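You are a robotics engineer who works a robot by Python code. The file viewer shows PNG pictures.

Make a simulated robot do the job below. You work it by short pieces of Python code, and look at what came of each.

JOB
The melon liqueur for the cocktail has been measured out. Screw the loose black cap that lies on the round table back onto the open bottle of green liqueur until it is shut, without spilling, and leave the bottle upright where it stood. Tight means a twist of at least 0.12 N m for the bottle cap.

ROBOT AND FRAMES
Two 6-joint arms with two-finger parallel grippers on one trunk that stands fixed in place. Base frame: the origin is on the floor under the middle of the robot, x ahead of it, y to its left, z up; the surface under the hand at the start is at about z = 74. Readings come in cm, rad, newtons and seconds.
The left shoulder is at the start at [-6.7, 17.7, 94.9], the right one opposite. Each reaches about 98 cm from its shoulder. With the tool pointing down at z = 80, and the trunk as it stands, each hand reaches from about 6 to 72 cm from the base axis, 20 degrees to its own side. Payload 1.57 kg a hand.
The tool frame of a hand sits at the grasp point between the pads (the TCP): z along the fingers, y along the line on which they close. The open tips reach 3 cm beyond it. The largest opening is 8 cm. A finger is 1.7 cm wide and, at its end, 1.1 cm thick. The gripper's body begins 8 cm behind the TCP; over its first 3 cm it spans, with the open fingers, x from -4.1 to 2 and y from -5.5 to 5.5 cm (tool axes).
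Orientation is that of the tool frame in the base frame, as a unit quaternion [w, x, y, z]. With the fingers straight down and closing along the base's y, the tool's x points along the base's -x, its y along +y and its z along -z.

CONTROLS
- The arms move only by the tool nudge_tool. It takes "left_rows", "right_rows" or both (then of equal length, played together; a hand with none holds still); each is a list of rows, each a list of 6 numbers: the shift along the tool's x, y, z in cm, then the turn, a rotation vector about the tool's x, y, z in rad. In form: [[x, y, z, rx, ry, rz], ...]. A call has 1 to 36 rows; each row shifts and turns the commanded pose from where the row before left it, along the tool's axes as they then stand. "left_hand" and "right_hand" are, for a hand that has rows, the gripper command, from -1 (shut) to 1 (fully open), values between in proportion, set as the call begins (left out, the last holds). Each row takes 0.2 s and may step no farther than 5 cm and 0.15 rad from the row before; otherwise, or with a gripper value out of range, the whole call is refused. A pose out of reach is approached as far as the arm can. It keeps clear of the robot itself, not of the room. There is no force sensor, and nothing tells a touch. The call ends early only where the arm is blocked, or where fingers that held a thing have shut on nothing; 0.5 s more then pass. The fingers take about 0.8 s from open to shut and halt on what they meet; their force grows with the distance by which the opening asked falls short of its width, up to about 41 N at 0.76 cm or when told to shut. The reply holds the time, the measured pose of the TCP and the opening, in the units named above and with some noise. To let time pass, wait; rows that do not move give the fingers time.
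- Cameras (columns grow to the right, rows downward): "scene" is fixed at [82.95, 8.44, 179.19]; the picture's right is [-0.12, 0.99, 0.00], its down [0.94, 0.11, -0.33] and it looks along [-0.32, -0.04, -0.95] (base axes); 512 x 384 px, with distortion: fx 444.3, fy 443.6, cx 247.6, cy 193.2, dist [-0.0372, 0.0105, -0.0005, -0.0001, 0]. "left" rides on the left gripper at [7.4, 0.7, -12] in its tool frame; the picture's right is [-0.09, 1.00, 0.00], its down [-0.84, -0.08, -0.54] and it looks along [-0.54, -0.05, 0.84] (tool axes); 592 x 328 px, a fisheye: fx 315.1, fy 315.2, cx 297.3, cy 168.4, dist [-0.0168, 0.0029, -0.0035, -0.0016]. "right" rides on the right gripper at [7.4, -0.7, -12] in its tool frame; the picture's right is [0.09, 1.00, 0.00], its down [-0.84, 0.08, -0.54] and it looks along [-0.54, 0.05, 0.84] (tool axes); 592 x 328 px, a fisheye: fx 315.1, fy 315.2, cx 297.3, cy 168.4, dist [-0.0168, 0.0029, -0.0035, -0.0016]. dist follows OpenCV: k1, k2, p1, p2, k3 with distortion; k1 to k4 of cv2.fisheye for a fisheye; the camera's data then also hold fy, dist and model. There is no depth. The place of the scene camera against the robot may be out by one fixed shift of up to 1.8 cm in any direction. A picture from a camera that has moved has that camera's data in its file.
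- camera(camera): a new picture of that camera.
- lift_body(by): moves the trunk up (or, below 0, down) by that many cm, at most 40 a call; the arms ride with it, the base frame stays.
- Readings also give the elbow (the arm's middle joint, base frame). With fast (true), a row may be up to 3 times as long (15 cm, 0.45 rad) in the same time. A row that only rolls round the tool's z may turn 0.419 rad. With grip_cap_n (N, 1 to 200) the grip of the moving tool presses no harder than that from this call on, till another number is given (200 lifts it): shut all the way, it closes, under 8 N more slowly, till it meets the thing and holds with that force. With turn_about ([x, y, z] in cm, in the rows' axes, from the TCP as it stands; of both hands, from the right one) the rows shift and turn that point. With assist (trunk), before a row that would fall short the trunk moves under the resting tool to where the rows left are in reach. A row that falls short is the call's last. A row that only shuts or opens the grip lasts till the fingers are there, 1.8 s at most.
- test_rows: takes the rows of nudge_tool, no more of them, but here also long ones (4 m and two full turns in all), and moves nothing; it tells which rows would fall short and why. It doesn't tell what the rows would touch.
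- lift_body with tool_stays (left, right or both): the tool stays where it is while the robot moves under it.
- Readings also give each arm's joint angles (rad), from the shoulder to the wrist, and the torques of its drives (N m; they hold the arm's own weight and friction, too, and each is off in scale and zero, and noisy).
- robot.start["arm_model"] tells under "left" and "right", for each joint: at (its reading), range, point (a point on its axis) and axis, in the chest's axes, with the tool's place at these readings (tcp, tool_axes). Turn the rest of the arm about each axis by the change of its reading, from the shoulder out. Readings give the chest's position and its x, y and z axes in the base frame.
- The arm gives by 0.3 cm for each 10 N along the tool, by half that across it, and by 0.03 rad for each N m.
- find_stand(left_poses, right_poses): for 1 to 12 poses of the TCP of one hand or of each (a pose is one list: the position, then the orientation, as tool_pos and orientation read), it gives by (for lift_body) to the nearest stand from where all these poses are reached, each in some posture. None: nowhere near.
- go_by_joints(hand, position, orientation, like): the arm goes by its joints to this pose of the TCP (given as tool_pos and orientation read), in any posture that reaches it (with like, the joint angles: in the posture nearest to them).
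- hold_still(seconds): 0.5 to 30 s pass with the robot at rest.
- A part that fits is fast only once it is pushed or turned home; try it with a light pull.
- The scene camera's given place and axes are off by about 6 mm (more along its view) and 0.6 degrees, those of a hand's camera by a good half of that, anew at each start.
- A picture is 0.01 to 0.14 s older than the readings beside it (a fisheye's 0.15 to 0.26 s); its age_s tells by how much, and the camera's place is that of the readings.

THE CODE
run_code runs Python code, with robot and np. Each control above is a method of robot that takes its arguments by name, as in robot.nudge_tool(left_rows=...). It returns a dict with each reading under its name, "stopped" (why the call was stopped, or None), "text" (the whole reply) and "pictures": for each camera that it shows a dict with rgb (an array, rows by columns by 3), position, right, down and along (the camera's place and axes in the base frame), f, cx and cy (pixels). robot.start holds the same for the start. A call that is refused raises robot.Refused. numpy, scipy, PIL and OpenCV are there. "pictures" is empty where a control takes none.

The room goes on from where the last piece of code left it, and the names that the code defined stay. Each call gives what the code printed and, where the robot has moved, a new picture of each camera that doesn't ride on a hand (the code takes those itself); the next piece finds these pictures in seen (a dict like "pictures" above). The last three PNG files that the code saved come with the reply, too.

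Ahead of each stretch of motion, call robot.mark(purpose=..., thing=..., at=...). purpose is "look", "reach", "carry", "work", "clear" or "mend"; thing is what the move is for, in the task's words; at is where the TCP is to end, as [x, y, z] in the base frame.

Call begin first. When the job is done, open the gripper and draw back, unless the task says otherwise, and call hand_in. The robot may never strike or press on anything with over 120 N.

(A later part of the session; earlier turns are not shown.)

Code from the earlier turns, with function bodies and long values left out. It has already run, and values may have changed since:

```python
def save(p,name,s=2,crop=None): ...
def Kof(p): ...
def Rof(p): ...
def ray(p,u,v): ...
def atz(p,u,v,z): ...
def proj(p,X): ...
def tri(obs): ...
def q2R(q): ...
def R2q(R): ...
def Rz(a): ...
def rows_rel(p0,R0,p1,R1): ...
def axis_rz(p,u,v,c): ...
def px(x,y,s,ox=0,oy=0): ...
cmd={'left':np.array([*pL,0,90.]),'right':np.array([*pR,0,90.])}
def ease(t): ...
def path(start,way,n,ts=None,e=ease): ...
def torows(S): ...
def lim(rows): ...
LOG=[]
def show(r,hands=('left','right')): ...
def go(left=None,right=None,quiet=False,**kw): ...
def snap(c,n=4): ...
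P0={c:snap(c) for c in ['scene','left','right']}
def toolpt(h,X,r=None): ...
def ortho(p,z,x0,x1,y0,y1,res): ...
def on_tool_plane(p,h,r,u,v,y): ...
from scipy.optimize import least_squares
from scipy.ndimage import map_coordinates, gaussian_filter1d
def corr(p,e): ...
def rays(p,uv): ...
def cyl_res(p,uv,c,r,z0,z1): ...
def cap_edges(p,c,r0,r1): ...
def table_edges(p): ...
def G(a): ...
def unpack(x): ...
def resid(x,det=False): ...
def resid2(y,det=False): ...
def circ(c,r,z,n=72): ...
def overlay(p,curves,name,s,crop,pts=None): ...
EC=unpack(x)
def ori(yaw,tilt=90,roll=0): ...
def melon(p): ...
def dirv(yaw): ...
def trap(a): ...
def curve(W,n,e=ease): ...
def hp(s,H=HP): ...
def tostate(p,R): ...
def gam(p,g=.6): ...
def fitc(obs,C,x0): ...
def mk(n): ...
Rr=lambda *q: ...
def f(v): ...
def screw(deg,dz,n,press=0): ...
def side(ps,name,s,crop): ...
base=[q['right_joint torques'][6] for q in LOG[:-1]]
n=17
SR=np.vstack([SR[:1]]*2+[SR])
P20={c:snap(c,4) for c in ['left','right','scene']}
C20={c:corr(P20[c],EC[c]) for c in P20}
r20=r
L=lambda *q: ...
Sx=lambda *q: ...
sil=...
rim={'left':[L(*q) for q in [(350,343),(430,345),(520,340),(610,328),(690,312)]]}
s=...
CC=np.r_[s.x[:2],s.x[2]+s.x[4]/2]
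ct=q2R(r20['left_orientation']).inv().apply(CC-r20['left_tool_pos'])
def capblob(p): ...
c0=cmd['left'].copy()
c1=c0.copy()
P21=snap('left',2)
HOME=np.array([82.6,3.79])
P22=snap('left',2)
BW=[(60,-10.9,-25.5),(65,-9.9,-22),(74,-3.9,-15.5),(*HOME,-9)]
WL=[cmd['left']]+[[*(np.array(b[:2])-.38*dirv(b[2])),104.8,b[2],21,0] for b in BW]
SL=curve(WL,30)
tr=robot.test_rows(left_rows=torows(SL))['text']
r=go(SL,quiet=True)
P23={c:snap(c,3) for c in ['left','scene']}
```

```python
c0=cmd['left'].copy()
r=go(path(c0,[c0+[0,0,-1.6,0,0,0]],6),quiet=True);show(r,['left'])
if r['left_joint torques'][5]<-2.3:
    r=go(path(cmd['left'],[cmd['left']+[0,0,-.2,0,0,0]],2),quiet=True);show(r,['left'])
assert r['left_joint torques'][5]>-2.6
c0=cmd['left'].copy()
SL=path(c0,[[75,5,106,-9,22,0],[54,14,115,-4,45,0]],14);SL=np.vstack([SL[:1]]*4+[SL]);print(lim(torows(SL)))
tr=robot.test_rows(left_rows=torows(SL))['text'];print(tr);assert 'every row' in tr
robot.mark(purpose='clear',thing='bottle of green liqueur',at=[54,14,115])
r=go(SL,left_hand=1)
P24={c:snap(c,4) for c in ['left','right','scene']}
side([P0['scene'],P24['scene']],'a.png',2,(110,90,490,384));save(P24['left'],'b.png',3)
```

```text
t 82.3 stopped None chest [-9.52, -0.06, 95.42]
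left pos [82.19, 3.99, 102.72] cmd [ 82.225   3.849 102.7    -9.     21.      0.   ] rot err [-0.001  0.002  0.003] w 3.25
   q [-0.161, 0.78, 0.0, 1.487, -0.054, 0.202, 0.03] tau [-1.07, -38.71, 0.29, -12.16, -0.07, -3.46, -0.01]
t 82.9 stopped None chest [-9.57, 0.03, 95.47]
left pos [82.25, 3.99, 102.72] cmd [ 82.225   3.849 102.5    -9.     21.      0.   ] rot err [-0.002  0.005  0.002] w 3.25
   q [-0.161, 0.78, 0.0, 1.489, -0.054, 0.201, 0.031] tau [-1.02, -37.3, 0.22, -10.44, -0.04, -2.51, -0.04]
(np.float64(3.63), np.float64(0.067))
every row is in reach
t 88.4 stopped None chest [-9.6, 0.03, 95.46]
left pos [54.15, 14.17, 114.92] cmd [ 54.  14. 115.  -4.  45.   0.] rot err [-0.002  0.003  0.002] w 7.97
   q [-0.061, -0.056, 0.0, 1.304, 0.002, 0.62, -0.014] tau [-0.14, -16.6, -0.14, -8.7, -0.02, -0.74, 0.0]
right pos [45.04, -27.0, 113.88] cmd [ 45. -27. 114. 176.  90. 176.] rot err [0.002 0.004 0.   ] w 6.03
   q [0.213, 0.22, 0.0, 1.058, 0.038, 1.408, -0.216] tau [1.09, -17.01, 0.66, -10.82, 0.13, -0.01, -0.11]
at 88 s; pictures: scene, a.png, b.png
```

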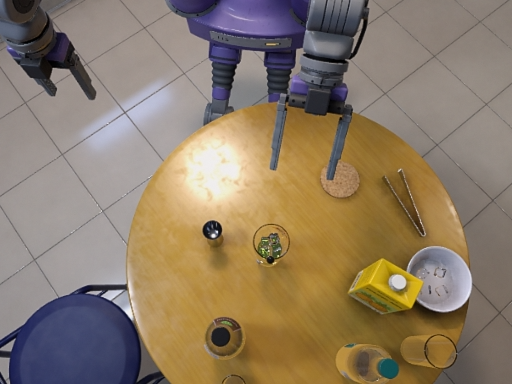

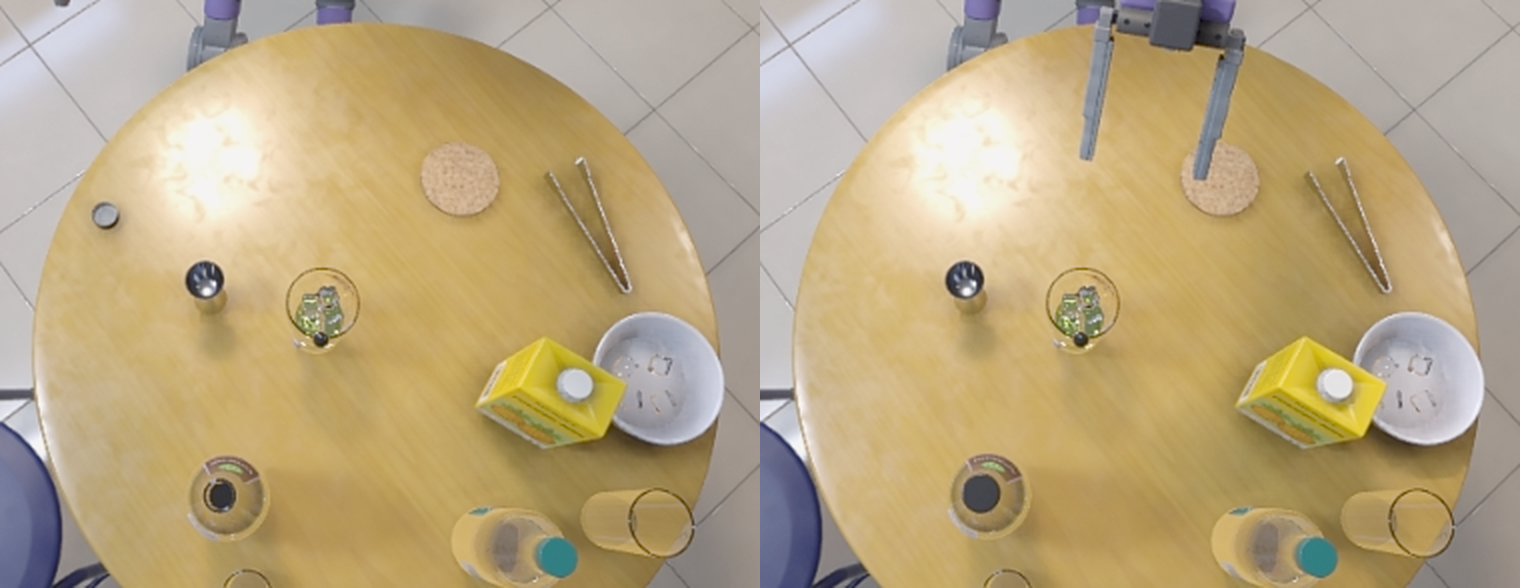

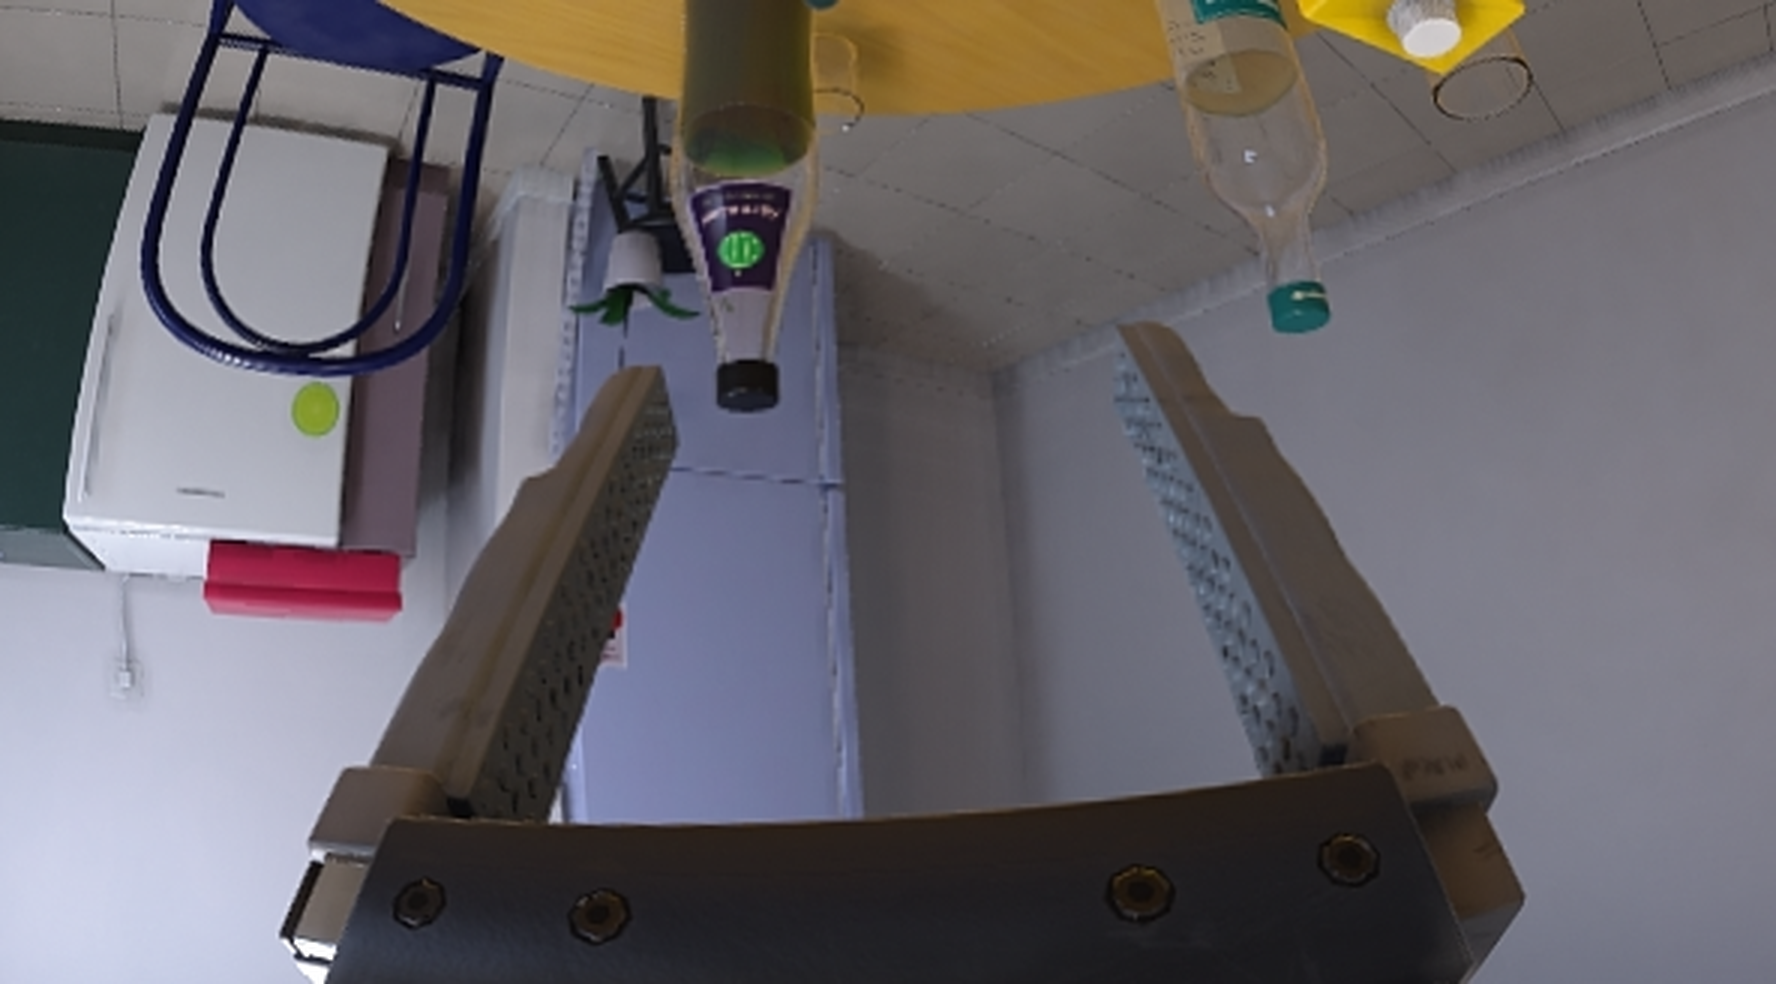

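Request:
hand_in()

```text
Handed in.
```

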